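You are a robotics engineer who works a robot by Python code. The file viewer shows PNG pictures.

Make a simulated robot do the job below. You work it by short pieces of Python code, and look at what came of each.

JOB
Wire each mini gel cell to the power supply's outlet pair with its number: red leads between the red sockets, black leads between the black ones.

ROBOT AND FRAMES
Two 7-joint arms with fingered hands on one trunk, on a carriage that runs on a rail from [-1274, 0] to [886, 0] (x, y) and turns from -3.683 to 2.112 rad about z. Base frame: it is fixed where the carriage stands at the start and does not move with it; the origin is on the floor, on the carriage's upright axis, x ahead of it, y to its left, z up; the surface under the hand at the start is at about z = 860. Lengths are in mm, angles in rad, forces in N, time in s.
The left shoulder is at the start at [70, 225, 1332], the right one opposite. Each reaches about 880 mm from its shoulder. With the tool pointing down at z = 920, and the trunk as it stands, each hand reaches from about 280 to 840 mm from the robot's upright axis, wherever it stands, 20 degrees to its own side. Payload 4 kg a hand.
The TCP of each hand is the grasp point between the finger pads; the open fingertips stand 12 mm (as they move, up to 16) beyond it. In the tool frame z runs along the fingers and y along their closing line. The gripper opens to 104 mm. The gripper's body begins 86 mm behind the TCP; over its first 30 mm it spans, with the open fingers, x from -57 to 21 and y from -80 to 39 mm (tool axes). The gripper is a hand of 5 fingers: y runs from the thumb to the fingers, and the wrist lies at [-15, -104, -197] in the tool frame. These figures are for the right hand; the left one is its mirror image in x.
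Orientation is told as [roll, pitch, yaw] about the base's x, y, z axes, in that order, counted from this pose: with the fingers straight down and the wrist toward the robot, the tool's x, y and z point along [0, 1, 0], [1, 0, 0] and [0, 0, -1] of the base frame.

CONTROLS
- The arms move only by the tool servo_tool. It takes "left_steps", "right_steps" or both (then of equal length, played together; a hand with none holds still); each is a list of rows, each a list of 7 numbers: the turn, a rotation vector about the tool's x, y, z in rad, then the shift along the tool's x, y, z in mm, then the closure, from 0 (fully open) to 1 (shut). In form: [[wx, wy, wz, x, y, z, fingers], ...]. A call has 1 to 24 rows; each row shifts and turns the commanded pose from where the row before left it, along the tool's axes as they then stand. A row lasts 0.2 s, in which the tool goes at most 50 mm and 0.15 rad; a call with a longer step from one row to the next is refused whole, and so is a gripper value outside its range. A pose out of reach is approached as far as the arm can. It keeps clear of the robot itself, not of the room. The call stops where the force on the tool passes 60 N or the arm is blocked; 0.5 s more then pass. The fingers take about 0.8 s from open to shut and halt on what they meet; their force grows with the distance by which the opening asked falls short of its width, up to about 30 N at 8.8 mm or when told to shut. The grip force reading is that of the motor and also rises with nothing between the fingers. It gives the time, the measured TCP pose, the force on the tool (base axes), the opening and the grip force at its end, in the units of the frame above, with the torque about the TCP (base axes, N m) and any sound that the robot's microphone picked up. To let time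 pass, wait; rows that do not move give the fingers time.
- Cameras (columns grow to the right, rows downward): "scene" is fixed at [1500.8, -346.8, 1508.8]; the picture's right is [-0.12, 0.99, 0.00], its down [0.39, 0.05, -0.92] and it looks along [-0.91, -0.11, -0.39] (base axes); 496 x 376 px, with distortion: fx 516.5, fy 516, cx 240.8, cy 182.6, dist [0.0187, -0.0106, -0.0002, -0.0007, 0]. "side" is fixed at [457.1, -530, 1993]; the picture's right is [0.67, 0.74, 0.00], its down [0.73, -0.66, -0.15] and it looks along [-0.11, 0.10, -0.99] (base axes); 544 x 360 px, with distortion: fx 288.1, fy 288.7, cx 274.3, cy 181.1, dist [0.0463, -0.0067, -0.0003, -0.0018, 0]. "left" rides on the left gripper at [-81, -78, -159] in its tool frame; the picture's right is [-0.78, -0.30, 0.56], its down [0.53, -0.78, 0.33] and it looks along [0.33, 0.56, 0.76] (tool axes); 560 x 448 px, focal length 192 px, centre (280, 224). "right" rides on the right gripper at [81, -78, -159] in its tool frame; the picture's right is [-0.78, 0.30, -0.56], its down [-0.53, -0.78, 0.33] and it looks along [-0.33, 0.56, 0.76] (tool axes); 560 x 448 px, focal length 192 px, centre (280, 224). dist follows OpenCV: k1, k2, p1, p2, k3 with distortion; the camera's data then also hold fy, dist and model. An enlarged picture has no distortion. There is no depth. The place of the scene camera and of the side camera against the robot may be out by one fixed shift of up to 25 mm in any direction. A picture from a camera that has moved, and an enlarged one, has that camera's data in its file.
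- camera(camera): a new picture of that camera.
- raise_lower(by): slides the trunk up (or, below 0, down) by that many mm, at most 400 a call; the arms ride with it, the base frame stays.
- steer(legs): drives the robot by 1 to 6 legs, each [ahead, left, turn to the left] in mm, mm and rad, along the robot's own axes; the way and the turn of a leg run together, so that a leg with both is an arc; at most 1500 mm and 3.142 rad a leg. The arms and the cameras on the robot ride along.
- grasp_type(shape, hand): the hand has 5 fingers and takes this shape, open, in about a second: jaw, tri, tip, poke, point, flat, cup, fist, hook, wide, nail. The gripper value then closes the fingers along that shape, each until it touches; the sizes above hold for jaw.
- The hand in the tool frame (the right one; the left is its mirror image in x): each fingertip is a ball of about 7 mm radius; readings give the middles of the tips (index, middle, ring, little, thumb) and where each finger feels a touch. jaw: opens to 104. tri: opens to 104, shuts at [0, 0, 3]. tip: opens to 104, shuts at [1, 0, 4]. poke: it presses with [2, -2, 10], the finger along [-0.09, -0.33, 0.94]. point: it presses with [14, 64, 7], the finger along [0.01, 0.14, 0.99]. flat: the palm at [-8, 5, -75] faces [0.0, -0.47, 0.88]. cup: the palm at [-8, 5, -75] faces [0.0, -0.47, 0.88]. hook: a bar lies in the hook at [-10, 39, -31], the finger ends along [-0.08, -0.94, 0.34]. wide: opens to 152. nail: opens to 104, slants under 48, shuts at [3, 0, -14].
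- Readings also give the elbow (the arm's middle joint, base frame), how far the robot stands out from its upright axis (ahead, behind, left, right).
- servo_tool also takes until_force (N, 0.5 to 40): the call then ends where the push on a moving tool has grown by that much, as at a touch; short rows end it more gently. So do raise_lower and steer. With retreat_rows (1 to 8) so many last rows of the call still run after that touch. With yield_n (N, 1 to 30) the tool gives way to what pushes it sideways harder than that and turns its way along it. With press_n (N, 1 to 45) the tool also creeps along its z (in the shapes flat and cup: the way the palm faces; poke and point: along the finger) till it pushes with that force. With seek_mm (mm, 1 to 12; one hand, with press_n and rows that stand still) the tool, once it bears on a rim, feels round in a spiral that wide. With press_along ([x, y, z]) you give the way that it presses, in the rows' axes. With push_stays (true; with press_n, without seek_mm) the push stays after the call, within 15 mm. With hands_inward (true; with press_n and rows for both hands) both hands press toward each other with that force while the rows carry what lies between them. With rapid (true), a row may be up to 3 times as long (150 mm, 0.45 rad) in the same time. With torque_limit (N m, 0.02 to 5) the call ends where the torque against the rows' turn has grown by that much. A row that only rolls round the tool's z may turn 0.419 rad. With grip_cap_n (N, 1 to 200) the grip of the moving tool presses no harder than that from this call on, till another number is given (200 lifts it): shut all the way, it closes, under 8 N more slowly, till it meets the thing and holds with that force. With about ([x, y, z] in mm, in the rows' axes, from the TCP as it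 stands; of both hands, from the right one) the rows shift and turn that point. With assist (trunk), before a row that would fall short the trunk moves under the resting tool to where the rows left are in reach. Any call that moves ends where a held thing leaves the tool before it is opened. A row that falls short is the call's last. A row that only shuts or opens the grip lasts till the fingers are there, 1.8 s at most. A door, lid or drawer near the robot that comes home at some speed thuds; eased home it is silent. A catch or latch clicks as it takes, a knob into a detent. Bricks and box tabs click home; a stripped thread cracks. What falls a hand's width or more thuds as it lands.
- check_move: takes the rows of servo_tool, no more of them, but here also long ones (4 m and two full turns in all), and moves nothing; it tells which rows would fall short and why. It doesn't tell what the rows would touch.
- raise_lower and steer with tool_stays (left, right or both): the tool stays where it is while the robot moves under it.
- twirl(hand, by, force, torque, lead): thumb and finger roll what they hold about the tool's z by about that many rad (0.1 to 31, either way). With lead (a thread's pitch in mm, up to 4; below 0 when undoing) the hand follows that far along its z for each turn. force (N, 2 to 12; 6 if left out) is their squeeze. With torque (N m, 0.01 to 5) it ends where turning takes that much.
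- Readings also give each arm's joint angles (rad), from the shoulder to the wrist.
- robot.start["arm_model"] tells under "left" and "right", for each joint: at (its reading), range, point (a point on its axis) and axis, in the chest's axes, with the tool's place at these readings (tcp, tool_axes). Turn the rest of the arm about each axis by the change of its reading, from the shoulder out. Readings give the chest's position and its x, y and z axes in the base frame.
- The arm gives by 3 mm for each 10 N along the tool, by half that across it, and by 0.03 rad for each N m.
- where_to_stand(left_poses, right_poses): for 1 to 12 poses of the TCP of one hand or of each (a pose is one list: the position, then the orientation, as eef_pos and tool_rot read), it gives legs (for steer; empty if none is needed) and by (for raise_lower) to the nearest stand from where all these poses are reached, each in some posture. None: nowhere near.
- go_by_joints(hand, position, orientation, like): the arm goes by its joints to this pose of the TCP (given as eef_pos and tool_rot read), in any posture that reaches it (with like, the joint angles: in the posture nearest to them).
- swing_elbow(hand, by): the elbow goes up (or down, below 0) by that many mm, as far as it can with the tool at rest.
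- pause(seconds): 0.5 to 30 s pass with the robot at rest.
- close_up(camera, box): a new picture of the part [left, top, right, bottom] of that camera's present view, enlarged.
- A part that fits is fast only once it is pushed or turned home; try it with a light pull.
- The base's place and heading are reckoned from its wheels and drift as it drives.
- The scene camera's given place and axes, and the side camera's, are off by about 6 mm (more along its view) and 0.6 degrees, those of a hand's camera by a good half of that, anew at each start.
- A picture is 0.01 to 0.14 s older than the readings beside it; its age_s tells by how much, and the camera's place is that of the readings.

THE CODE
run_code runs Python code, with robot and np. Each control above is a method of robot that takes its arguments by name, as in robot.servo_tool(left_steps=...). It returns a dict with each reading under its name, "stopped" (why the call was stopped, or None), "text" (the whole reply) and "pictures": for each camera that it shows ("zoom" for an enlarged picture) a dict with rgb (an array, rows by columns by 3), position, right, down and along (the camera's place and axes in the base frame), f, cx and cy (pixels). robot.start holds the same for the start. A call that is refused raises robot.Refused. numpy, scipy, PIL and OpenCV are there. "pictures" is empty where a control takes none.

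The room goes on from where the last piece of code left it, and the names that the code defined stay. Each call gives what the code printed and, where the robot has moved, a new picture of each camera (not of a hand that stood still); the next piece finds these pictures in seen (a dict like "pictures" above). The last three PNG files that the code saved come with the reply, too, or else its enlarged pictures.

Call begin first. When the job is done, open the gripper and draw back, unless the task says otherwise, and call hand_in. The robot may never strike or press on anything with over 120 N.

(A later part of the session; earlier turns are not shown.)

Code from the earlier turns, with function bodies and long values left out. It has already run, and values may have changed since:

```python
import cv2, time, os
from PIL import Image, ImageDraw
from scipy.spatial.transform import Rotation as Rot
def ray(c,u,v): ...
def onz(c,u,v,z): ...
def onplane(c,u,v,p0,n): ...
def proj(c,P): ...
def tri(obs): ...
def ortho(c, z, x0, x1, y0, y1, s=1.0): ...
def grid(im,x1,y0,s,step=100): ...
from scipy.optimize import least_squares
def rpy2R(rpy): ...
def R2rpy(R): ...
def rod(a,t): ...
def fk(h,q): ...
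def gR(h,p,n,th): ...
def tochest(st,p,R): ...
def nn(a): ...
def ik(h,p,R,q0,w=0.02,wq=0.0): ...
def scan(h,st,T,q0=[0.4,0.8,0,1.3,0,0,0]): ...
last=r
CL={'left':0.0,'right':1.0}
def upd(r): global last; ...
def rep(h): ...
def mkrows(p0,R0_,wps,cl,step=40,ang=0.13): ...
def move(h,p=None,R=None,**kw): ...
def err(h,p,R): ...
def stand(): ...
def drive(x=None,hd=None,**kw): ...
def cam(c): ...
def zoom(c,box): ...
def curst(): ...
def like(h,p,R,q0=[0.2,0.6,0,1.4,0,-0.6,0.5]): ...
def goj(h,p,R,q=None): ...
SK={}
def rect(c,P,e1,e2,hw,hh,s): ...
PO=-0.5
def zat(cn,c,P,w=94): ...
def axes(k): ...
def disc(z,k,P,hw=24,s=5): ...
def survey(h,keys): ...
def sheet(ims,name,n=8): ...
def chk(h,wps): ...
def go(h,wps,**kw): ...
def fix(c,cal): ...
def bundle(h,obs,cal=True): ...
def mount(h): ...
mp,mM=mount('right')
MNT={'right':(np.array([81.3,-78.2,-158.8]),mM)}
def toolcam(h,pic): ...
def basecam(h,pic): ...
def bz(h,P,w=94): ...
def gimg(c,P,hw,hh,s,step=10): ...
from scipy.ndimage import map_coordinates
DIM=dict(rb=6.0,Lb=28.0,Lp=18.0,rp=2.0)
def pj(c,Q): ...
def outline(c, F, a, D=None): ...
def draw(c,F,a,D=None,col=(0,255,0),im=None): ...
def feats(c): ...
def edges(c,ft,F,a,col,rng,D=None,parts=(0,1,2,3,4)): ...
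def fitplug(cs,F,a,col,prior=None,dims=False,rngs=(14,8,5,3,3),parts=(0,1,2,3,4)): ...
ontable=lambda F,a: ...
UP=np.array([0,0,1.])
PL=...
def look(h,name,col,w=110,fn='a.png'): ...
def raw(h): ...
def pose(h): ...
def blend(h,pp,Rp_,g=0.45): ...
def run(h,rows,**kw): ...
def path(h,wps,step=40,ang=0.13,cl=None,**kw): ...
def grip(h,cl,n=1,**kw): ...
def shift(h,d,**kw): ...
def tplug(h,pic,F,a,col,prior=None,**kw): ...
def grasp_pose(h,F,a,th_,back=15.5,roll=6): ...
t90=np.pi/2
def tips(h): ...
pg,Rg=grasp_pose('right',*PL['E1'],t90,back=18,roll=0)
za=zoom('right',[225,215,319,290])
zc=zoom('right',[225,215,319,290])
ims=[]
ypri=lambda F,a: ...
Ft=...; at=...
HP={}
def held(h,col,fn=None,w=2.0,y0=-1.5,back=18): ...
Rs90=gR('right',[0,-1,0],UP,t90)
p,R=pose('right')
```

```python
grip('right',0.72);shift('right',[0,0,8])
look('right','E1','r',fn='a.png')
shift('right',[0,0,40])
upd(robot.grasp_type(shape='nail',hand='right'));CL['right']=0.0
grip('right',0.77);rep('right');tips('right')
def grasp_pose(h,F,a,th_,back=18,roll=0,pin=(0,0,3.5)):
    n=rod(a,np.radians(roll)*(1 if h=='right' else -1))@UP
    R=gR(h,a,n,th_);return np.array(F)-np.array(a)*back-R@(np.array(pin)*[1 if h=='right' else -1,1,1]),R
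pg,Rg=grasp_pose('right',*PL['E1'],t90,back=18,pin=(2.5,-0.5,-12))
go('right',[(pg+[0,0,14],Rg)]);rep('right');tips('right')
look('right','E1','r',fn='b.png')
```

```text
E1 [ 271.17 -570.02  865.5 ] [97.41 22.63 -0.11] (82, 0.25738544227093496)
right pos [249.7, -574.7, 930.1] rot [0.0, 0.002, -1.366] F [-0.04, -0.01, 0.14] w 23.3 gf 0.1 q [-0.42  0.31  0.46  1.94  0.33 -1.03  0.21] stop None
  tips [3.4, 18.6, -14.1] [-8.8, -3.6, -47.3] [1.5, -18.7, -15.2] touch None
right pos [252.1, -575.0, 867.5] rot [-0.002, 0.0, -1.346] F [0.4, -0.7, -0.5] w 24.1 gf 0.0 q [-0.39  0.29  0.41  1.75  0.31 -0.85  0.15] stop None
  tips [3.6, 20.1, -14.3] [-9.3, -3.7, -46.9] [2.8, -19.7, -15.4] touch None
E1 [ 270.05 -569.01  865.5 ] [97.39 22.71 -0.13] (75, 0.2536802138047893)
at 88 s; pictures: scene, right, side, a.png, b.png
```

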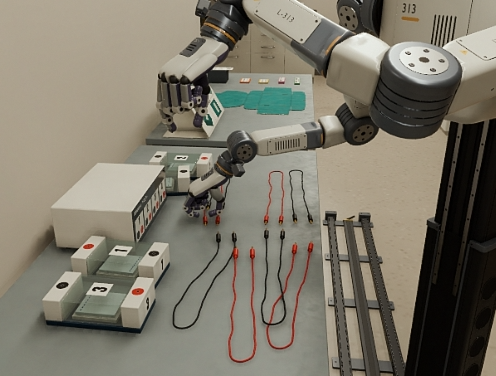

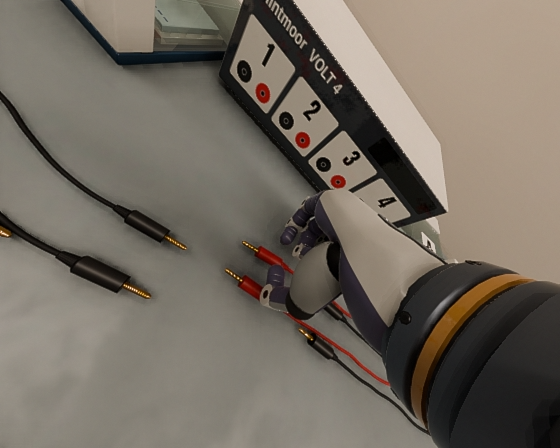

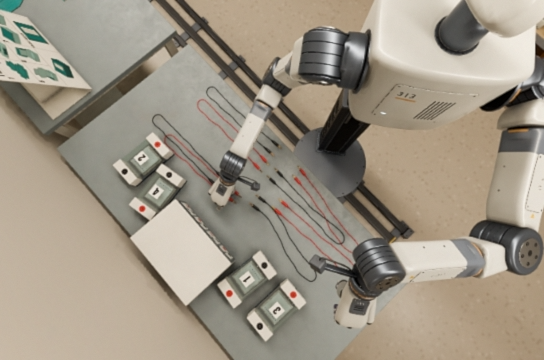

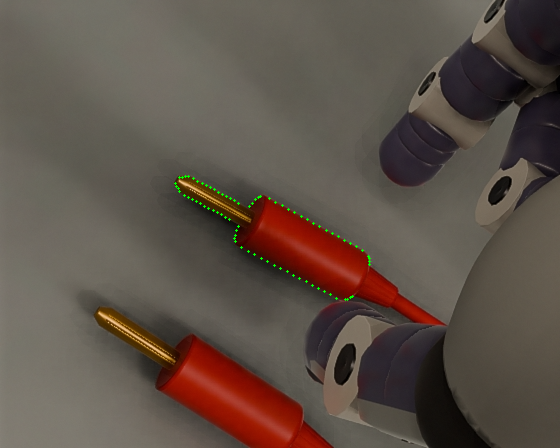

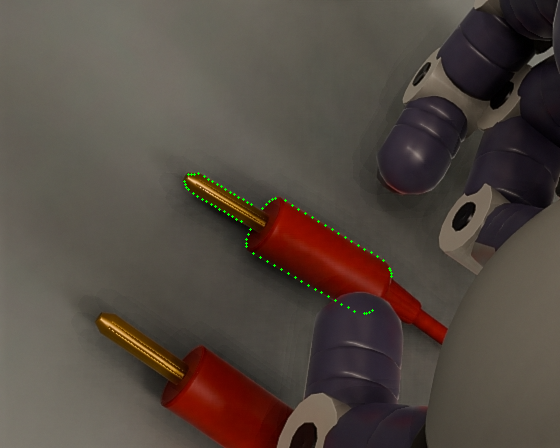

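```python
pg,Rg=grasp_pose('right',*PL['E1'],t90,back=17,pin=(2.5,-0.5,-12))
move('right',pg+[0,0,8],Rg,step=6,cl=0.81)
r=move('right',pg+[0,0,-5],Rg,step=1.2,until_force=3);rep('right');tips('right')
za=zoom('right',[235,205,329,280])
r=run('right',[[0,0,0,0,0,0,0.81]]*2+[[0,0,0,0,0,0,1.0]]*3,press_n=3,grip_cap_n=5);rep('right');tips('right')
zc=zoom('right',[235,205,329,280])
shift('right',[0,0,8],step=4);rep('right');tips('right')
zd=zoom('right',[235,205,329,280])
Image.fromarray(np.hstack([za['rgb'],zc['rgb'],zd['rgb']])).save('a.png')
```

```text
STOPPED stopped in row 4 (right hand): the force on the tool changed by as much as was asked; the commanded pose now lies on the row's line, as far along as the tool got
right pos [252.6, -574.2, 861.0] rot [-0.002, 0.003, -1.335] F [0.4, 0.6, 0.3] w 19.9 gf 0.1 q [-0.4   0.29  0.4   1.73  0.32 -0.82  0.15] stop stopped in row 4 (right hand): the force on the tool changed by as much as was asked; the commanded pose now lies on the row's line, as far along as the tool got
  tips [4.2, 17.3, -14.1] [-9.5, -4.1, -48.1] [3.8, -18.0, -15.3] touch [None, None, None, None, [1.1, -34.9, -11.1]]
right pos [250.8, -573.4, 858.8] rot [-0.002, -0.003, -1.337] F [-0.13, 0.12, 2.25] w 5.8 gf 4.9 q [-0.4   0.29  0.4   1.73  0.31 -0.82  0.14] stop None
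  tips [4.1, 8.1, -13.2] [-8.9, -2.6, -57.5] [2.7, -13.1, -14.7] touch [[1.0, 3.1, -8.2], None, None, None, [-1.1, -8.1, -6.7]]
STOPPED stopped in row 2 (right hand): the held thing left the tool; the commanded pose is now the measured one
right pos [252.6, -573.7, 865.1] rot [-0.002, -0.001, -1.337] F [0.3, -0.5, -0.4] w 0.0 gf 4.7 q [-0.4   0.29  0.41  1.75  0.32 -0.84  0.15] stop stopped in row 2 (right hand): the held thing left the tool; the commanded pose is now the measured one
  tips [3.9, 5.7, -13.0] [-9.2, -2.9, -47.1] [3.6, -6.6, -13.8] touch None
at 94 s; pictures: scene, right, side, a.png
```

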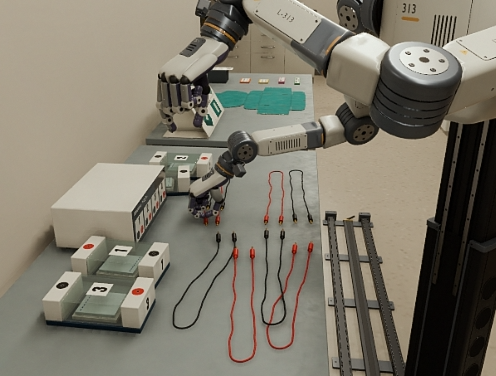

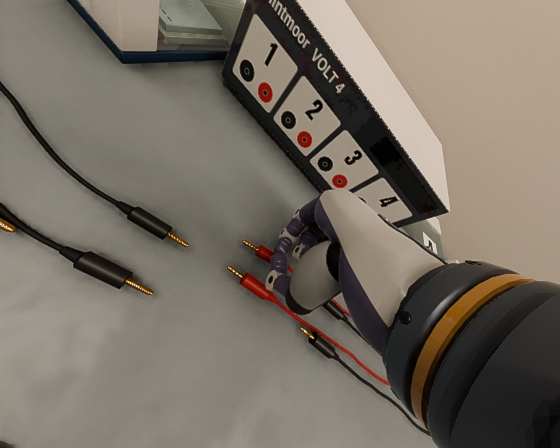

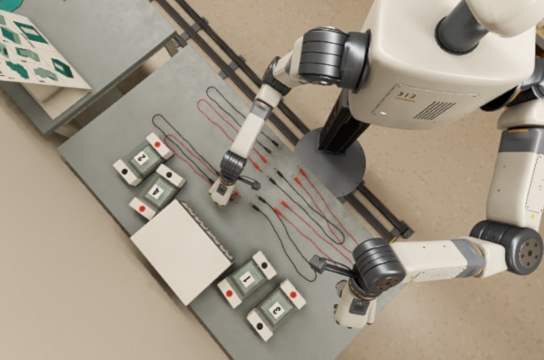

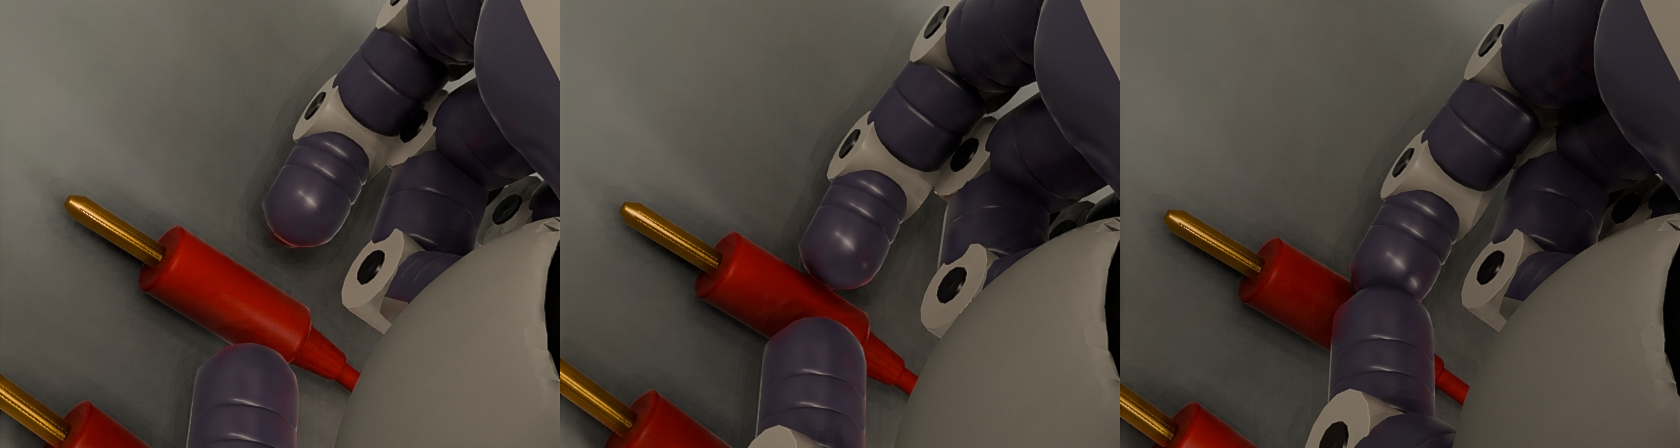

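```python
grip('right',0.78);shift('right',[0,0,55])
upd(robot.grasp_type(shape='tri',hand='right'));CL['right']=0.0
grip('right',0.76);rep('right');tips('right')
pg,Rg=grasp_pose('right',*PL['E1'],t90,back=16,pin=(0,-0.5,3.5))
go('right',[(pg+[0,0,16],Rg)]);rep('right');tips('right')
look('right','E1','r',fn='b.png')
pg,Rg=grasp_pose('right',*PL['E1'],t90,back=16,pin=(0,-0.5,3.5))
move('right',pg+[0,0,8],Rg,step=6,cl=0.80)
r=move('right',pg+[0,0,-5],Rg,step=1.2,until_force=3);rep('right');tips('right')
za=zoom('right',[225,215,319,290])
r=run('right',[[0,0,0,0,0,0,0.80]]*4+[[0,0,0,0,0,0,1.0]]*3,press_n=7,grip_cap_n=7);rep('right');tips('right')
zc=zoom('right',[225,215,319,290])
shift('right',[0,0,8],step=4);rep('right');tips('right')
zd=zoom('right',[225,215,319,290])
Image.fromarray(np.hstack([za['rgb'],zc['rgb'],zd['rgb']])).save('a.png')
```

```text
right pos [252.3, -573.8, 921.2] rot [-0.002, -0.001, -1.337] F [-0.01, 0.14, -0.18] w 24.7 gf 0.1 q [-0.43  0.32  0.45  1.91  0.34 -0.99  0.18] stop None
  tips [7.7, 18.1, 3.8] [-8.5, 18.9, 4.4] [0.1, -19.5, 3.0] touch None
right pos [254.2, -574.1, 885.0] rot [0.001, 0.0, -1.337] F [-0.2, 0.5, -0.2] w 24.0 gf 0.1 q [-0.41  0.3   0.41  1.81  0.32 -0.89  0.17] stop None
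  tips [7.7, 18.1, 3.8] [-8.7, 20.1, 3.7] [0.0, -21.0, 3.1] touch None
E1 [ 271.16 -567.13  865.5 ] [97.05 24.11 -0.08] (74, 0.2869558233719225)
STOPPED stopped in row 7 (right hand): the force on the tool changed by as much as was asked; the commanded pose now lies on the row's line, as far along as the tool got
right pos [254.2, -570.5, 872.1] rot [-0.003, -0.001, -1.329] F [-0.7, -0.4, 0.5] w 19.9 gf 0.1 q [-0.41  0.29  0.4   1.78  0.32 -0.85  0.15] stop stopped in row 7 (right hand): the force on the tool changed by as much as was asked; the commanded pose now lies on the row's line, as far along as the tool got
  tips [9.3, 17.0, 4.1] [-9.5, 17.0, 3.8] [0.7, -18.0, 3.5] touch [[7.2, 18.9, 11.8], None, None, None, None]
right pos [254.1, -570.6, 872.5] rot [-0.001, 0.003, -1.329] F [-0.36, 1.41, 7.03] w 2.7 gf 7.0 q [-0.41  0.29  0.4   1.77  0.32 -0.86  0.15] stop None
  tips [9.2, 8.4, 4.0] [-8.7, 8.1, 3.3] [0.3, -15.4, 4.2] touch [[8.9, 1.2, 5.2], [-8.0, 1.5, 4.9], None, None, [2.4, -14.3, 9.2]]
right pos [255.2, -571.2, 876.7] rot [-0.003, 0.001, -1.329] F [0.0, 0.4, 0.1] w 3.1 gf 7.2 q [-0.41  0.29  0.41  1.79  0.32 -0.87  0.16] stop None
  tips [9.2, 8.4, 4.0] [-8.7, 8.1, 3.3] [-0.4, -13.9, 3.7] touch [[9.2, 3.2, 4.8], [-9.5, 3.2, 5.3], None, None, [-0.8, -8.1, 6.0]]
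at 106 s; pictures: scene, right, side, b.png, a.png
```

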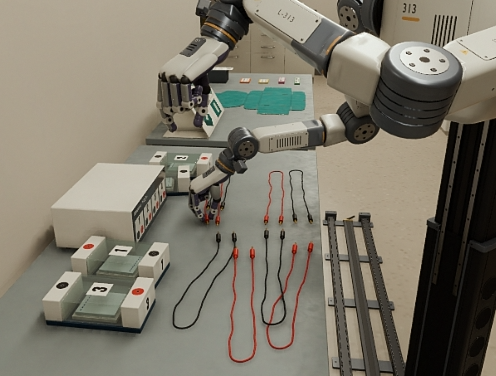

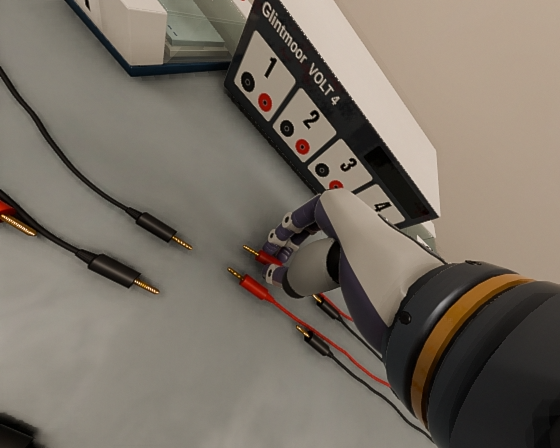

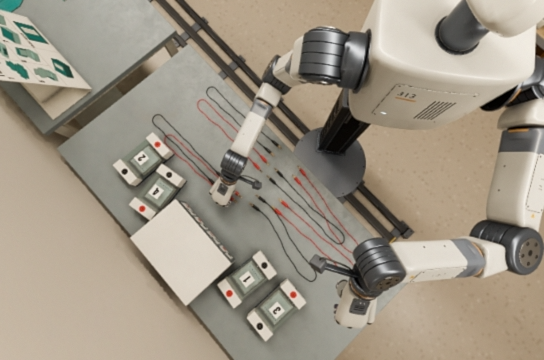

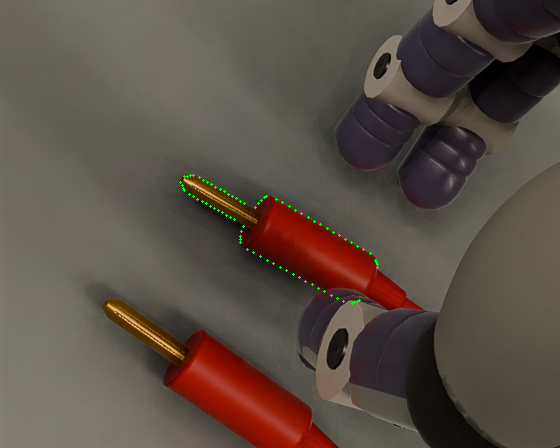

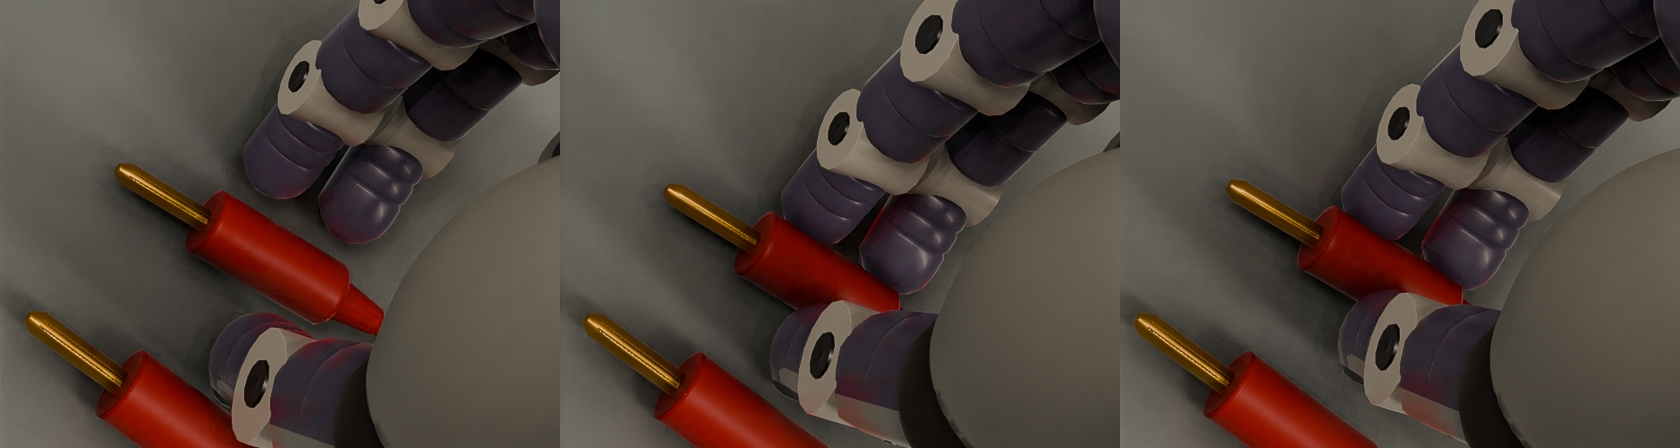

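```python
HP['right']=(np.array([16.5,-2.5,6.5]),np.array([1.,0,0]))
ims=[held('right','r',y0=-2.5)]
upd(robot.pause(seconds=5));rep('right');tips('right');ims.append(held('right','r',y0=-2.5))
grip('right',1.0,3,grip_cap_n=11);rep('right');tips('right');ims.append(held('right','r',y0=-2.5))
upd(robot.pause(seconds=5));rep('right');tips('right');ims.append(held('right','r',y0=-2.5))
sheet([i[150:448,100:480] for i in ims],'a.png',4)
```

```text
held F [15.69 -2.01  7.58] a [99.83  2.2   5.47] tip [33.66 -1.62  8.57] (65, 0.45306057729916754)
right pos [255.3, -571.5, 876.6] rot [-0.001, 0.001, -1.328] F [0.04, -0.04, -0.08] w 3.7 gf 6.8 q [-0.41  0.29  0.41  1.79  0.32 -0.87  0.16] stop None
  tips [9.0, 7.1, 3.5] [-8.7, 8.1, 3.3] [-0.4, -13.9, 3.7] touch [[8.9, 2.7, 5.3], [-8.7, 3.2, 5.0], None, None, [0.6, -9.0, 5.0]]
held F [15.6  -2.12  7.33] a [99.89  1.95  4.16] tip [33.58 -1.77  8.08] (65, 0.4783582406877676)
right pos [255.3, -571.5, 876.6] rot [-0.001, 0.001, -1.328] F [0.15, 0.25, -0.25] w 2.3 gf 11.5 q [-0.41  0.29  0.41  1.79  0.32 -0.87  0.16] stop None
  tips [9.0, 7.1, 3.5] [-7.5, 6.7, 4.0] [0.0, -12.0, 3.2] touch [[8.9, 2.0, 5.1], [-7.5, 2.8, 4.2], None, None, [-0.4, -8.1, 4.9]]
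held F [16.12 -2.12  7.65] a [99.79  1.86  6.14] tip [34.08 -1.79  8.76] (65, 0.5193994079866827)
right pos [255.3, -571.5, 876.6] rot [-0.001, 0.001, -1.328] F [-0.03, 0.11, -0.22] w 2.0 gf 11.1 q [-0.41  0.29  0.41  1.79  0.32 -0.87  0.16] stop None
  tips [9.0, 7.1, 3.5] [-9.0, 6.8, 3.8] [0.0, -12.0, 3.2] touch [[9.1, 3.0, 4.7], [-9.2, 1.6, 5.3], None, None, [-0.2, -8.6, 5.5]]
held F [15.62 -1.79  8.23] a [99.68  4.16  6.87] tip [33.56 -1.04  9.46] (65, 0.6144030620119696)
at 117 s; pictures: scene, side, a.png
```

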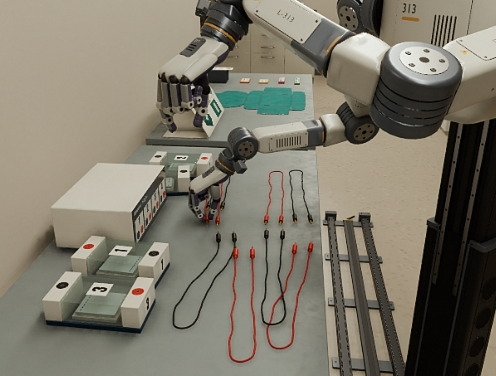

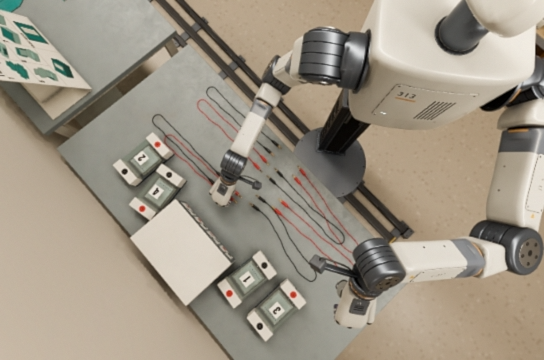

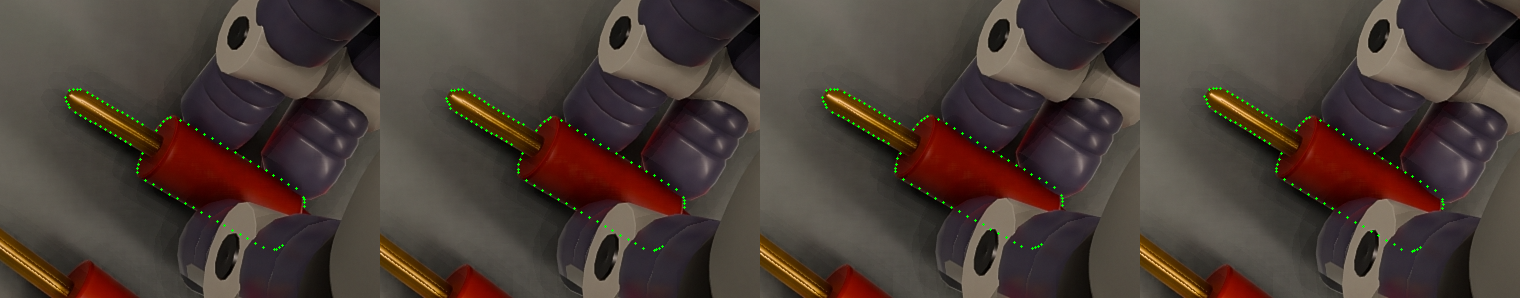

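```python
def held(h,col,fn=None,y0=-2.6,back=16,wa=100):
    Ft,at=HP[h];zd=zoom(h,[215,205,309,280] if h=='right' else [251,205,345,280])
    pri=lambda F,a:[((F-a*back)[1]-y0)*4,a[1]*wa]
    (Ft,at,_,q),c=tplug(h,zd,Ft,at,col,prior=pri,rngs=(25,14,8,5,3,3),parts=(0,1,2,4));HP[h]=(Ft,at)
    print('held F',Ft,'a',at*100,'tip',Ft+18*at,q);im=draw(c,Ft,at)
    if fn: Image.fromarray(im).save(fn)
    return im
p,R=pose('right')
go('right',[(p+[0,0,45],None),(SK['s4r']+[10,64,18],Rs90),(SK['s4r']+[-2.5,54,7],Rs90)],step=15,ang=0.1,grip_cap_n=10);rep('right');tips('right')
held('right','r','a.png');print(last['right_elbow'])
```

```text
right pos [174.9, -652.1, 905.3] rot [-0.001, 0.005, 3.136] F [-0.8, -0.3, -0.8] w 1.9 gf 10.0 q [ 0.22  0.22  0.56  1.35 -0.58 -1.69  1.6 ] stop None
  tips [9.0, 7.1, 3.5] [-8.7, 6.2, 2.2] [0.0, -12.0, 3.2] touch [[8.8, 1.6, 4.8], [-8.8, 2.1, 4.2], None, None, [0.4, -8.5, 6.0]]
held F [14.55 -1.72  9.13] a [99.71 -2.19 -7.33] tip [32.5  -2.12  7.81] (63, 0.3929234095907624)
[252.4, -315.6, 1099.2]
at 122 s; pictures: scene, right, side, a.png
```

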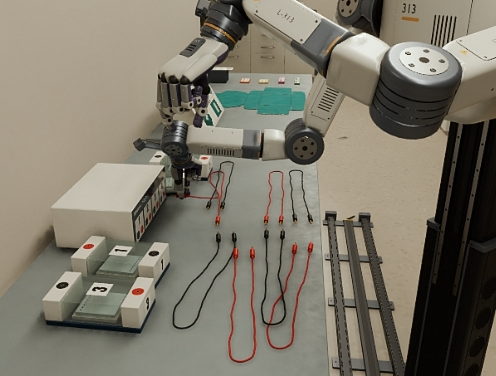

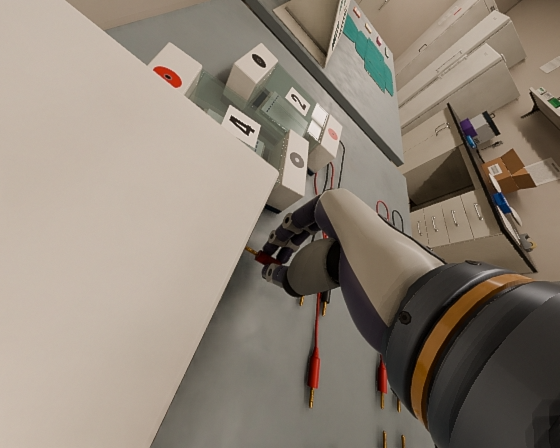

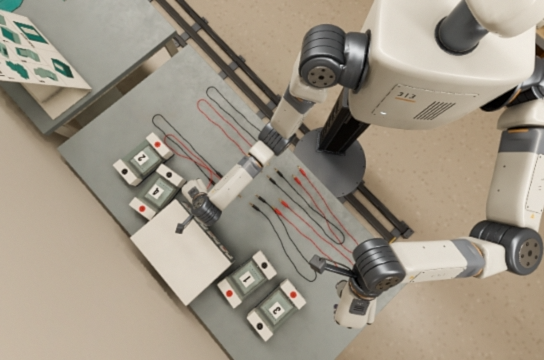

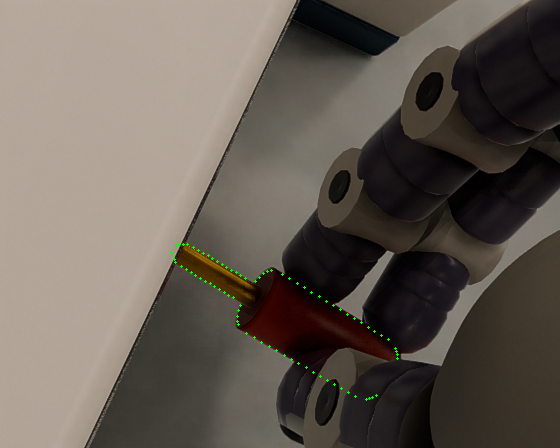

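```python
Ml=mM.copy();Ml[0,:]*=-1;Ml[:,0]*=-1
pl,Rl=raw('left');cl_=cam('left');print(Rl.T@(cl_['position']-pl),Rl.T@np.stack([cl_['right'],cl_['down'],cl_['along']],1),Ml)
MNT['left']=(np.array([-81.3,-78.2,-158.8]),Ml)
def watch_poses(h,cp,tgt,n=60,zmin=960,q0=None,seed=0):
    rng=np.random.default_rng(seed);mp_,M_=MNT[h];out=[];cp=np.array(cp,float)
    d=np.array(tgt)-cp;d/=np.linalg.norm(d);Rc=np.array(last['chest axes']).T;q0=last[h+'_joint angles'] if q0 is None else q0
    while len(out)<n:
        u,v=rng.uniform(310,470),rng.uniform(90,360)
        if h=='right':u=560-u
        e=M_@np.array([(u-280)/192,(v-224)/192,1]);e/=np.linalg.norm(e)
        ax=np.cross(e,d);R=rod(d,rng.uniform(-np.pi,np.pi))@rod(ax/np.linalg.norm(ax),np.arccos(e@d));p=cp-R@mp_
        wr=p+R@np.array([15 if h=='left' else -15,-104,-197])
        if p[2]<zmin or wr[2]<zmin+50: continue
        q,er,mg=ik(h,Rc.T@(p-last['chest position']),Rc.T@R,q0)
        el=Rc@fk(h,q)[2][3]+last['chest position']
        out.append((mg-20*er,p,R,q,wr,el,(round(u),round(v))))
    out.sort(key=lambda a:-a[0])
    for o in out[:6]:print(round(o[0],2),'tcp',o[1].round(),'rpy',R2rpy(o[2]),'wrist',o[4].round(),'elb',o[5].round(),o[3],o[6])
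    return out
W=watch_poses('left',[560,-480,1060],[260,-704,899],q0=[0.8,0.1,-0.5,1,0.5,-1,1])
```

```text
[ -81.15  -79.65 -157.72] [[-0.78  0.53  0.33]
 [-0.3  -0.78  0.56]
 [ 0.56  0.33  0.76]] [[-0.78  0.53  0.33]
 [-0.3  -0.78  0.56]
 [ 0.56  0.33  0.76]]
0.37 tcp [ 393. -417.  982.] rpy [-2.04  1.47 -1.97] wrist [ 593. -379. 1075.] elb [ 723.  -96. 1149.] [ 0.64 -0.03 -1.33  1.15  1.6  -0.98  1.66] (459, 121)
0.36 tcp [ 398. -412.  976.] rpy [-1.84  1.36 -1.87] wrist [ 601. -381. 1063.] elb [ 720.  -95. 1147.] [ 0.63 -0.03 -1.31  1.09  1.64 -1.    1.44] (447, 99)
0.35 tcp [ 395. -449.  961.] rpy [-1.39  1.36 -1.19] wrist [ 577. -375. 1067.] elb [ 714.  -95. 1145.] [ 0.62 -0.05 -1.34  1.13  1.41 -0.8   1.75] (422, 169)
0.35 tcp [ 374. -456. 1008.] rpy [2.47 1.42 2.83] wrist [ 566. -378. 1090.] elb [ 714.  -99. 1147.] [ 0.63 -0.05 -1.33  1.2   1.56 -0.81  2.04] (414, 164)
0.34 tcp [ 375. -458. 1004.] rpy [2.12 1.43 2.5 ] wrist [ 563. -379. 1094.] elb [ 714. -101. 1148.] [ 0.64 -0.06 -1.34  1.2   1.5  -0.82  2.13] (418, 176)
0.34 tcp [ 366. -465. 1074.] rpy [1.93 0.94 2.39] wrist [ 572. -397. 1126.] elb [ 725. -117. 1165.] [ 0.71 -0.06 -1.33  1.22  1.88 -0.89  2.37] (452, 151)
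at 122 s; pictures: none, as the robot has not moved
```

```python
W=watch_poses('left',[570,-490,1110],[260,-704,899],q0=[0.8,0.1,-0.5,1,0.5,-1,1],n=150,zmin=940)
print()
W2=[o for o in W if o[1][0]>470]
for o in W2[:10]:print(round(o[0],2),'tcp',o[1].round(),'rpy',R2rpy(o[2]),'wrist',o[4].round(),'elb',o[5].round(),o[3],o[6])
```

```text
0.42 tcp [ 421. -415. 1009.] rpy [-0.86  1.43 -0.89] wrist [ 609. -392. 1129.] elb [ 756. -111. 1176.] [ 0.77  0.02 -1.37  1.26  1.54 -1.07  1.77] (459, 121)
0.42 tcp [ 428. -411. 1003.] rpy [-1.19  1.34 -1.31] wrist [ 619. -395. 1118.] elb [ 754. -110. 1174.] [ 0.76  0.02 -1.36  1.21  1.57 -1.08  1.56] (447, 99)
0.42 tcp [ 472. -443.  948.] rpy [-0.73  0.97 -0.88] wrist [ 616. -394. 1111.] elb [ 753. -110. 1174.] [ 0.76  0.02 -1.38  1.2   1.18 -0.98  1.58] (469, 161)
0.4 tcp [ 424. -448.  988.] rpy [-0.95  1.26 -0.85] wrist [ 595. -387. 1118.] elb [ 743. -106. 1165.] [ 0.72  0.   -1.35  1.26  1.31 -0.93  1.84] (422, 169)
0.39 tcp [ 452. -460.  958.] rpy [-0.76  1.05 -0.67] wrist [ 594. -386. 1113.] elb [ 739. -103. 1161.] [ 0.7  -0.   -1.33  1.24  1.05 -0.94  1.87] (442, 202)
0.39 tcp [ 419. -421. 1007.] rpy [-1.56  1.21 -1.69] wrist [ 621. -397. 1100.] elb [ 741. -106. 1163.] [ 0.71 -0.   -1.3   1.15  1.64 -1.03  1.33] (399, 93)

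0.42 tcp [ 472. -443.  948.] rpy [-0.73  0.97 -0.88] wrist [ 616. -394. 1111.] elb [ 753. -110. 1174.] [ 0.76  0.02 -1.38  1.2   1.18 -0.98  1.58] (469, 161)
0.39 tcp [ 471. -469.  943.] rpy [-0.71  0.93 -0.65] wrist [ 595. -386. 1110.] elb [ 736. -102. 1158.] [ 0.69 -0.01 -1.32  1.23  0.91 -0.95  1.86] (456, 219)
0.28 tcp [ 487. -566.  951.] rpy [-1.14  0.35 -1.05] wrist [ 611. -410. 1052.] elb [ 710. -127. 1167.] [ 0.72 -0.11 -1.38  0.88  1.11 -0.25  1.18] (378, 257)
0.26 tcp [ 482. -563.  952.] rpy [-1.14  0.32 -1.15] wrist [ 620. -417. 1050.] elb [ 704. -130. 1167.] [ 0.71 -0.13 -1.33  0.83  1.48 -0.3   0.69] (371, 243)
0.26 tcp [ 499. -558.  942.] rpy [-1.05  0.59 -0.62] wrist [ 571. -391. 1071.] elb [ 676.  -94. 1133.] [ 0.53 -0.14 -1.14  1.07  0.26 -0.6   2.07] (395, 310)
0.23 tcp [ 530. -589.  947.] rpy [-1.08  0.29 -0.7 ] wrist [ 587. -401. 1053.] elb [ 669. -102. 1137.] [ 0.54 -0.17 -1.09  0.94  0.   -0.39  2.  ] (415, 337)
0.2 tcp [ 484. -551.  947.] rpy [-1.04  0.21 -1.39] wrist [ 643. -437. 1053.] elb [ 692. -144. 1176.] [ 0.73 -0.19 -1.21  0.68  1.72 -0.54  0.11] (365, 206)
0.19 tcp [ 507. -583.  951.] rpy [-1.16  0.52 -0.59] wrist [ 563. -396. 1059.] elb [ 651.  -96. 1130.] [ 0.48 -0.2  -1.05  0.98  0.01 -0.48  2.18] (375, 336)
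0.19 tcp [ 475. -525.  943.] rpy [-0.66  0.94  0.01] wrist [ 530. -391. 1114.] elb [ 648.  -93. 1128.] [ 0.47 -0.2  -1.08  1.19  0.26 -1.05  2.48] (388, 330)
0.19 tcp [ 509. -604.  964.] rpy [-1.21  0.22 -0.87] wrist [ 596. -413. 1041.] elb [ 667. -119. 1149.] [ 0.59 -0.2  -1.12  0.8   0.35 -0.13  1.65] (378, 318)
at 122 s; pictures: none, as the robot has not moved
```

```python
Rw=rpy2R([-0.73,0.9,-0.88]);pw=np.array([495,-455,965.])
go('left',[([640,-480,1130],None),(pw+[30,0,60],Rw),(pw,Rw)],step=30,ang=0.12);rep('left');print(last['left_elbow']);rep('right')
zl=bz('left',SK['s4r']+[0,15,0],94)
```

```text
left pos [494.1, -454.3, 965.5] rot [-0.734, 0.898, -0.885] F [0.1, 0.0, -0.4] w 29.6 gf 0.0 q [ 0.61 -0.02 -1.07  1.24  0.93 -1.17  1.45] stop None
[720.6, -87.1, 1144.7]
right pos [175.0, -651.6, 905.3] rot [-0.001, 0.003, 3.136] F [0.1, 0.0, -1.3] w 1.4 gf 9.9 q [ 0.22  0.22  0.56  1.35 -0.58 -1.69  1.6 ] stop None
at 126 s; pictures: scene, left, side, 262_zoom.png
```

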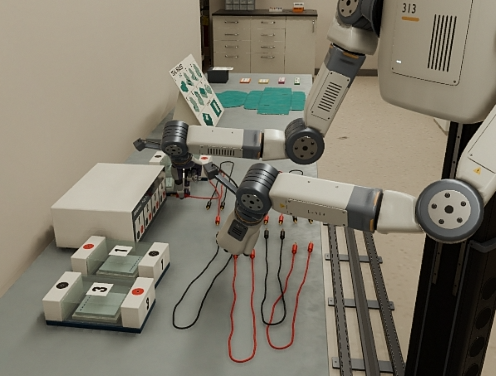

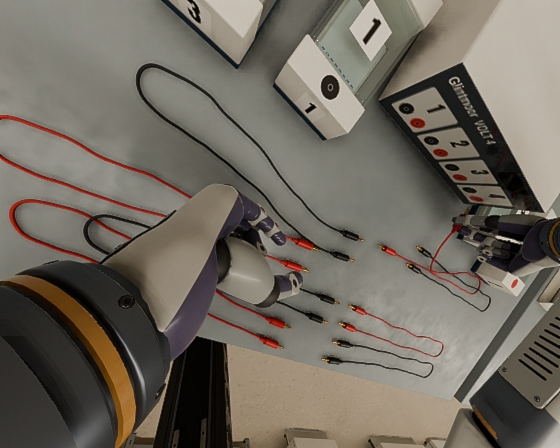

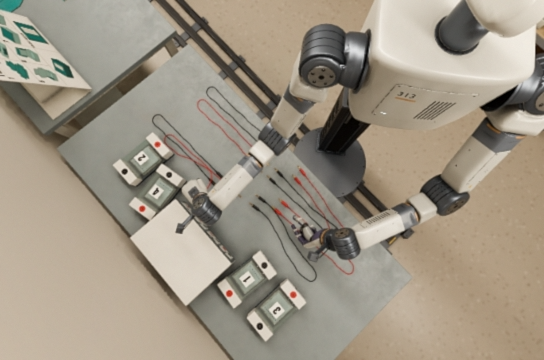

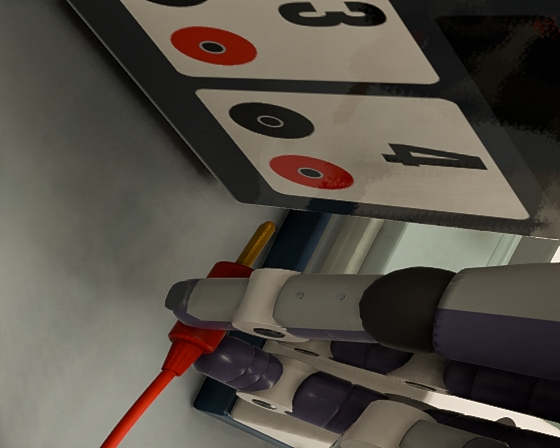

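```python
def nrm(k): return np.array([0,1.,0]) if k[0]=='s' else UP.copy()
def anchor(c,seenP,P):
    d0=seenP-c['position'];d1=P-c['position'];d0/=np.linalg.norm(d0);d1/=np.linalg.norm(d1)
    Q=Rot.from_rotvec(np.cross(d0,d1)).as_matrix();return {'position':c['position'],**{k:Q@c[k] for k in('right','down','along')}}
def setwatch(ho,k):
    global WATCH
    c=basecam(ho,cam(ho));u,v=proj(c,SK[k]+8*nrm(k));l=int(np.clip(u-47,0,466));t=int(np.clip(v-37,0,372));box=[l,t,l+94,t+75]
    z=basecam(ho,zoom(ho,box));d,im=disc(z,k,SK[k])
    if d is None: Image.fromarray(im).save('b.png');raise RuntimeError('no disc')
    print('disc off',d[0]-SK[k],d[1:]);WATCH=dict(h=ho,k=k,box=box,c=anchor(z,d[0],SK[k]))
def wpic(): return {**zoom(WATCH['h'],WATCH['box']),**WATCH['c']}
def wview(c,F=None,a=None):
    k=WATCH['k'];im=np.ascontiguousarray(c['rgb']).copy() if F is None else draw(c,F,a)
    u,v=pj(c,SK[k])+PO;cv2.drawMarker(im,(int(round(u)),int(round(v))),(0,255,255),cv2.MARKER_CROSS,7,1)
    l=int(np.clip(u-112,0,560-224));t=int(np.clip(v-112,0,448-224));return cv2.resize(im[t:t+224,l:l+224],(448,448),interpolation=cv2.INTER_CUBIC)
def aim(h,col,touch=False,rngs=(14,8,5,3,3),gap=None):
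    k=WATCH['k'];n=nrm(k);p,R=pose(h);F0=p+R@HP[h][0];a0=R@HP[h][1];c=wpic();T0=F0+18*a0
    def pri(F,a):
        T=F+18*a;dn=(T-SK[k])@n
        return np.r_[(T-T0)*0.25,(a-a0)*40,(dn*10 if touch else (dn-gap)*10 if gap is not None else (T-T0)@n*.3)]
    F,a,_,q=fitplug([c],F0,a0,col,prior=pri,rngs=rngs,parts=(1,2,4))
    off=F+18*a-SK[k];print('tip-socket',off,'kin',T0-SK[k],'a',a*100,q)
    return off,wview(c,F,a)
setwatch('left','s4r')
off,im1=aim('right','r')
shift('right',[-off[0]*.7,4-off[1],-off[2]*.7],step=5);rep('right')
off,im2=aim('right','r')
sheet([im1,im2],'a.png',2)
```

```text
disc off [9.2  0.   3.57] (np.float64(9.742584745020284), np.float64(0.0725693464841816))
tip-socket [ 0.49 18.53 -1.16] kin [-0.61 20.62 -1.19] a [  1.63 -99.96   2.25] (38, 0.13823741291448693)
right pos [176.4, -664.3, 907.8] rot [-0.001, 0.003, 3.136] F [0.0, 0.4, 0.1] w 1.4 gf 9.8 q [ 0.26  0.24  0.55  1.29 -0.58 -1.67  1.6 ] stop None
tip-socket [-0.34  4.4   0.5 ] kin [-0.25  6.66  0.17] a [ -2.07 -99.94  -2.69] (38, 0.2094876391972888)
at 127 s; pictures: scene, right, side, a.png
```

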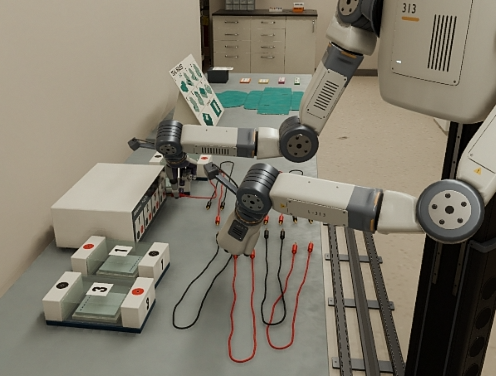

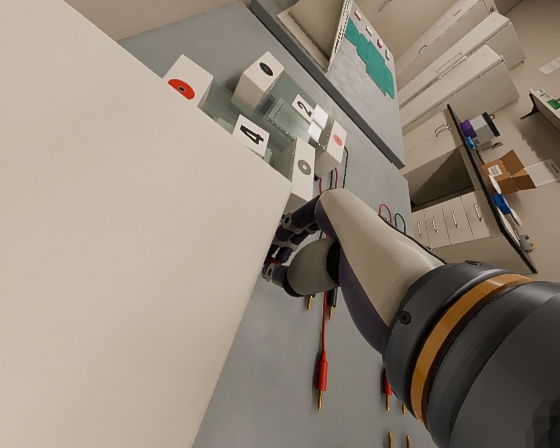

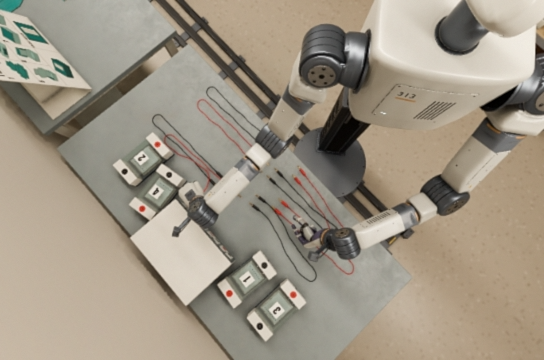

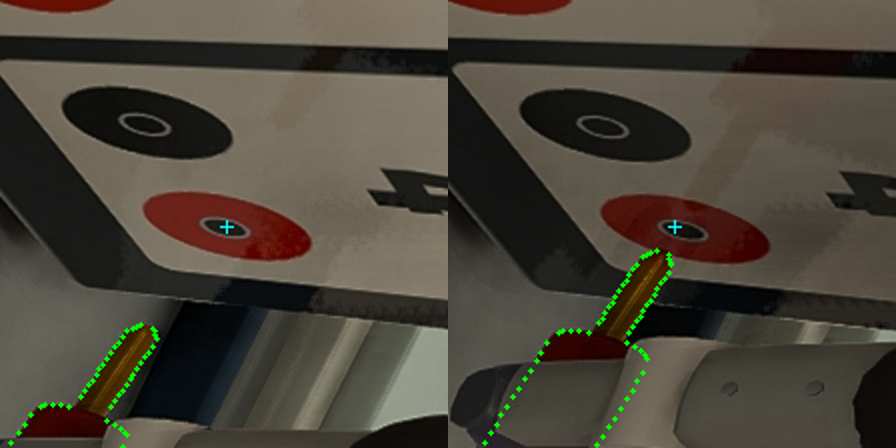

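```python
def disc2(z,k,P,rng=5.0):
    e1,e2=axes(k);s=6;hw=22;r0=10.4 if k[0]=='s' else 11.9
    im=rect(z,P,e1,e2,hw,hw,s);g=cv2.GaussianBlur(im[...,1].astype(float),(0,0),1.5);g=np.log(g+25)
    ph=np.linspace(0,2*np.pi,90,endpoint=False);U=np.stack([np.cos(ph),np.sin(ph)],1)
    def samp(Q): return map_coordinates(g,[(Q[...,1]+hw)*s-.5,(Q[...,0]+hw)*s-.5],order=1,mode='nearest')
    G=np.stack(np.meshgrid(np.arange(-rng,rng+.1,.5),np.arange(-rng,rng+.1,.5)),-1).reshape(-1,2)
    sc=np.clip(samp(G[:,None]+(r0+1.2)*U)-samp(G[:,None]+(r0-1.2)*U),0,.6).mean(1);c=G[sc.argmax()];r=r0
    for it in range(3):
        rs=np.arange(r-2,r+2.01,.1);pr=np.exp(samp(c+rs[None,:,None]*U[:,None,:]));d=pr[:,6:]-pr[:,:-6];j=d.argmax(1);st=d.max(1)
        ok=(st>.5*np.percentile(st,70))&(j>0)&(j<d.shape[1]-1);Q=(c+rs[3:-3][j][:,None]*U)[ok]
        so=least_squares(lambda x:np.linalg.norm(Q-x[:2],axis=1)-x[2],[*c,r],loss='cauchy',f_scale=.15);c=so.x[:2];r=so.x[2]
    return P+c[0]*e1+c[1]*e2,r,int((np.abs(so.fun)<.35).sum())
def wpic():
    z={**zoom(WATCH['h'],WATCH['box']),**WATCH['c']};k=WATCH['k'];P,r,n=disc2(z,k,SK[k])
    if n>35: WATCH['c']=anchor(z,P,SK[k]);z.update(WATCH['c'])
    else: print('weak disc',n)
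    WATCH['r']=r
    return z
off,im1=aim('right','r')
r=shift('right',[0,-10,0],step=1,until_force=2.0);rep('right');tips('right')
off,im2=aim('right','r',touch=True)
sheet([im1,im2],'a.png',2)
```

```text
tip-socket [ 0.2   4.4  -0.48] kin [-0.25  6.66  0.17] a [ -2.09 -99.95  -2.45] (38, 0.18182784518596065)
right pos [175.5, -673.5, 906.2] rot [-0.001, 0.005, 3.136] F [0.1, 1.2, 0.3] w 1.5 gf 9.8 q [ 0.29  0.26  0.55  1.24 -0.58 -1.66  1.61] stop None
  tips [9.0, 7.1, 3.5] [-8.4, 6.5, 3.4] [0.0, -12.0, 3.2] touch [[8.4, 3.3, 5.4], [-7.1, 3.0, 6.1], None, None, [-0.8, -7.7, 5.8]]
tip-socket [-4.62 -0.   -2.68] kin [-0.27 -2.67 -0.25] a [-39.8  -90.14 -17.04] (34, 0.44341060419295786)
at 130 s; pictures: scene, right, side, a.png
```

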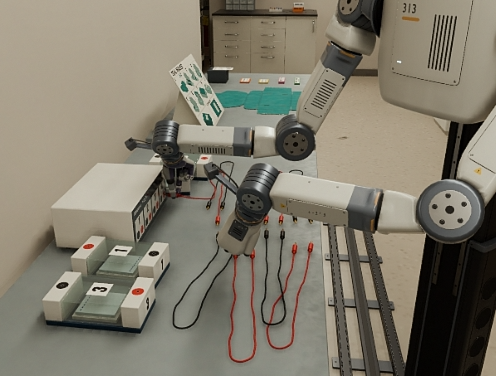

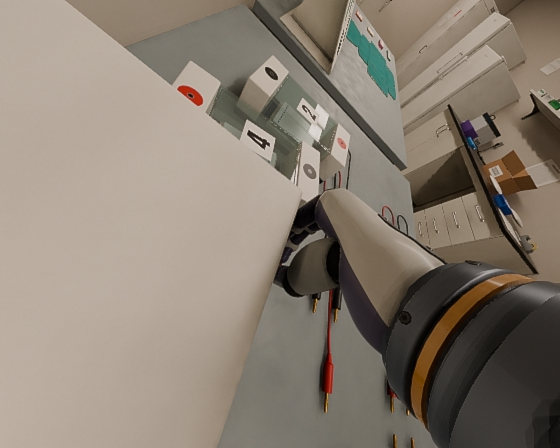

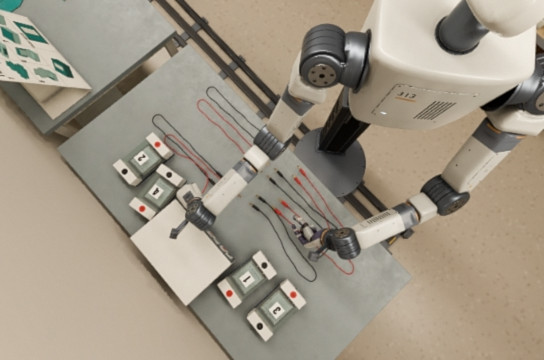

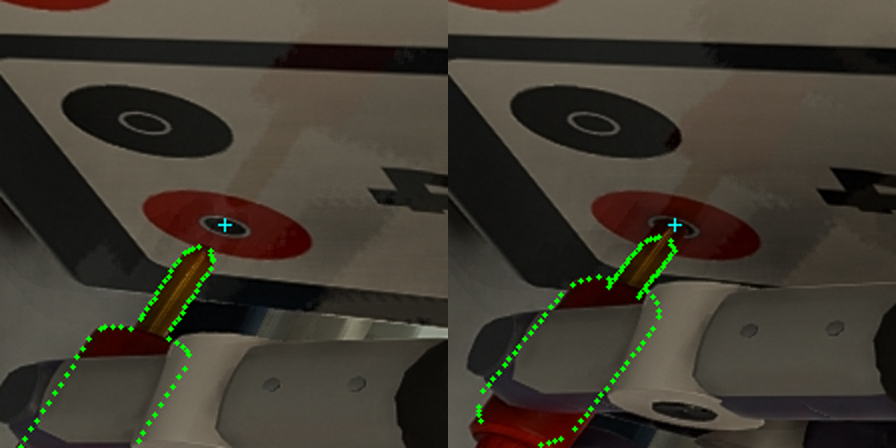

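```python
ims=[wview(wpic())]
for i in range(3):
    r=shift('right',[0,-5,0],step=1,until_force=8.0);r2=grip('right',1.0,2);rep('right');tips('right');print([l for l in (r['text']+r2['text']).split('\n') if 'sound' in l or 'click' in l or 'heard' in l])
    ims.append(wview(wpic()))
    if r['stopped']:break
sheet(ims,'a.png',4)
```

```text
right pos [175.4, -677.8, 907.7] rot [-0.003, 0.003, 3.136] F [-0.64, 4.05, 0.87] w 1.5 gf 10.1 q [ 0.3   0.27  0.55  1.22 -0.58 -1.65  1.61] stop None
  tips [9.0, 7.1, 3.5] [-8.4, 6.5, 3.4] [-0.3, -13.1, 3.7] touch [[9.2, 2.6, 3.8], [-7.9, 3.4, 5.8], None, None, [1.0, -8.0, 6.0]]
[]
right pos [175.6, -681.8, 906.0] rot [-0.004, 0.001, 3.134] F [-0.74, 6.05, 1.67] w 1.5 gf 10.5 q [ 0.31  0.27  0.55  1.19 -0.58 -1.65  1.61] stop None
  tips [9.0, 7.1, 3.5] [-8.4, 6.5, 3.4] [-0.9, -13.6, 3.9] touch [[8.4, 3.2, 5.0], [-7.5, 3.3, 5.7], None, None, [-0.4, -8.2, 6.3]]
[]
right pos [173.5, -683.8, 907.1] rot [0.001, 0.001, 3.138] F [0.83, 12.2, 2.2] w 1.4 gf 10.4 q [ 0.32  0.28  0.54  1.18 -0.58 -1.64  1.62] stop None
  tips [8.6, 7.0, 4.5] [-8.5, 6.4, 4.5] [-0.9, -13.6, 3.9] touch [[8.2, 1.8, 4.8], [-8.7, 3.0, 5.7], None, None, [-0.4, -8.0, 5.7]]
[]
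at 135 s; pictures: scene, right, side, a.png
```

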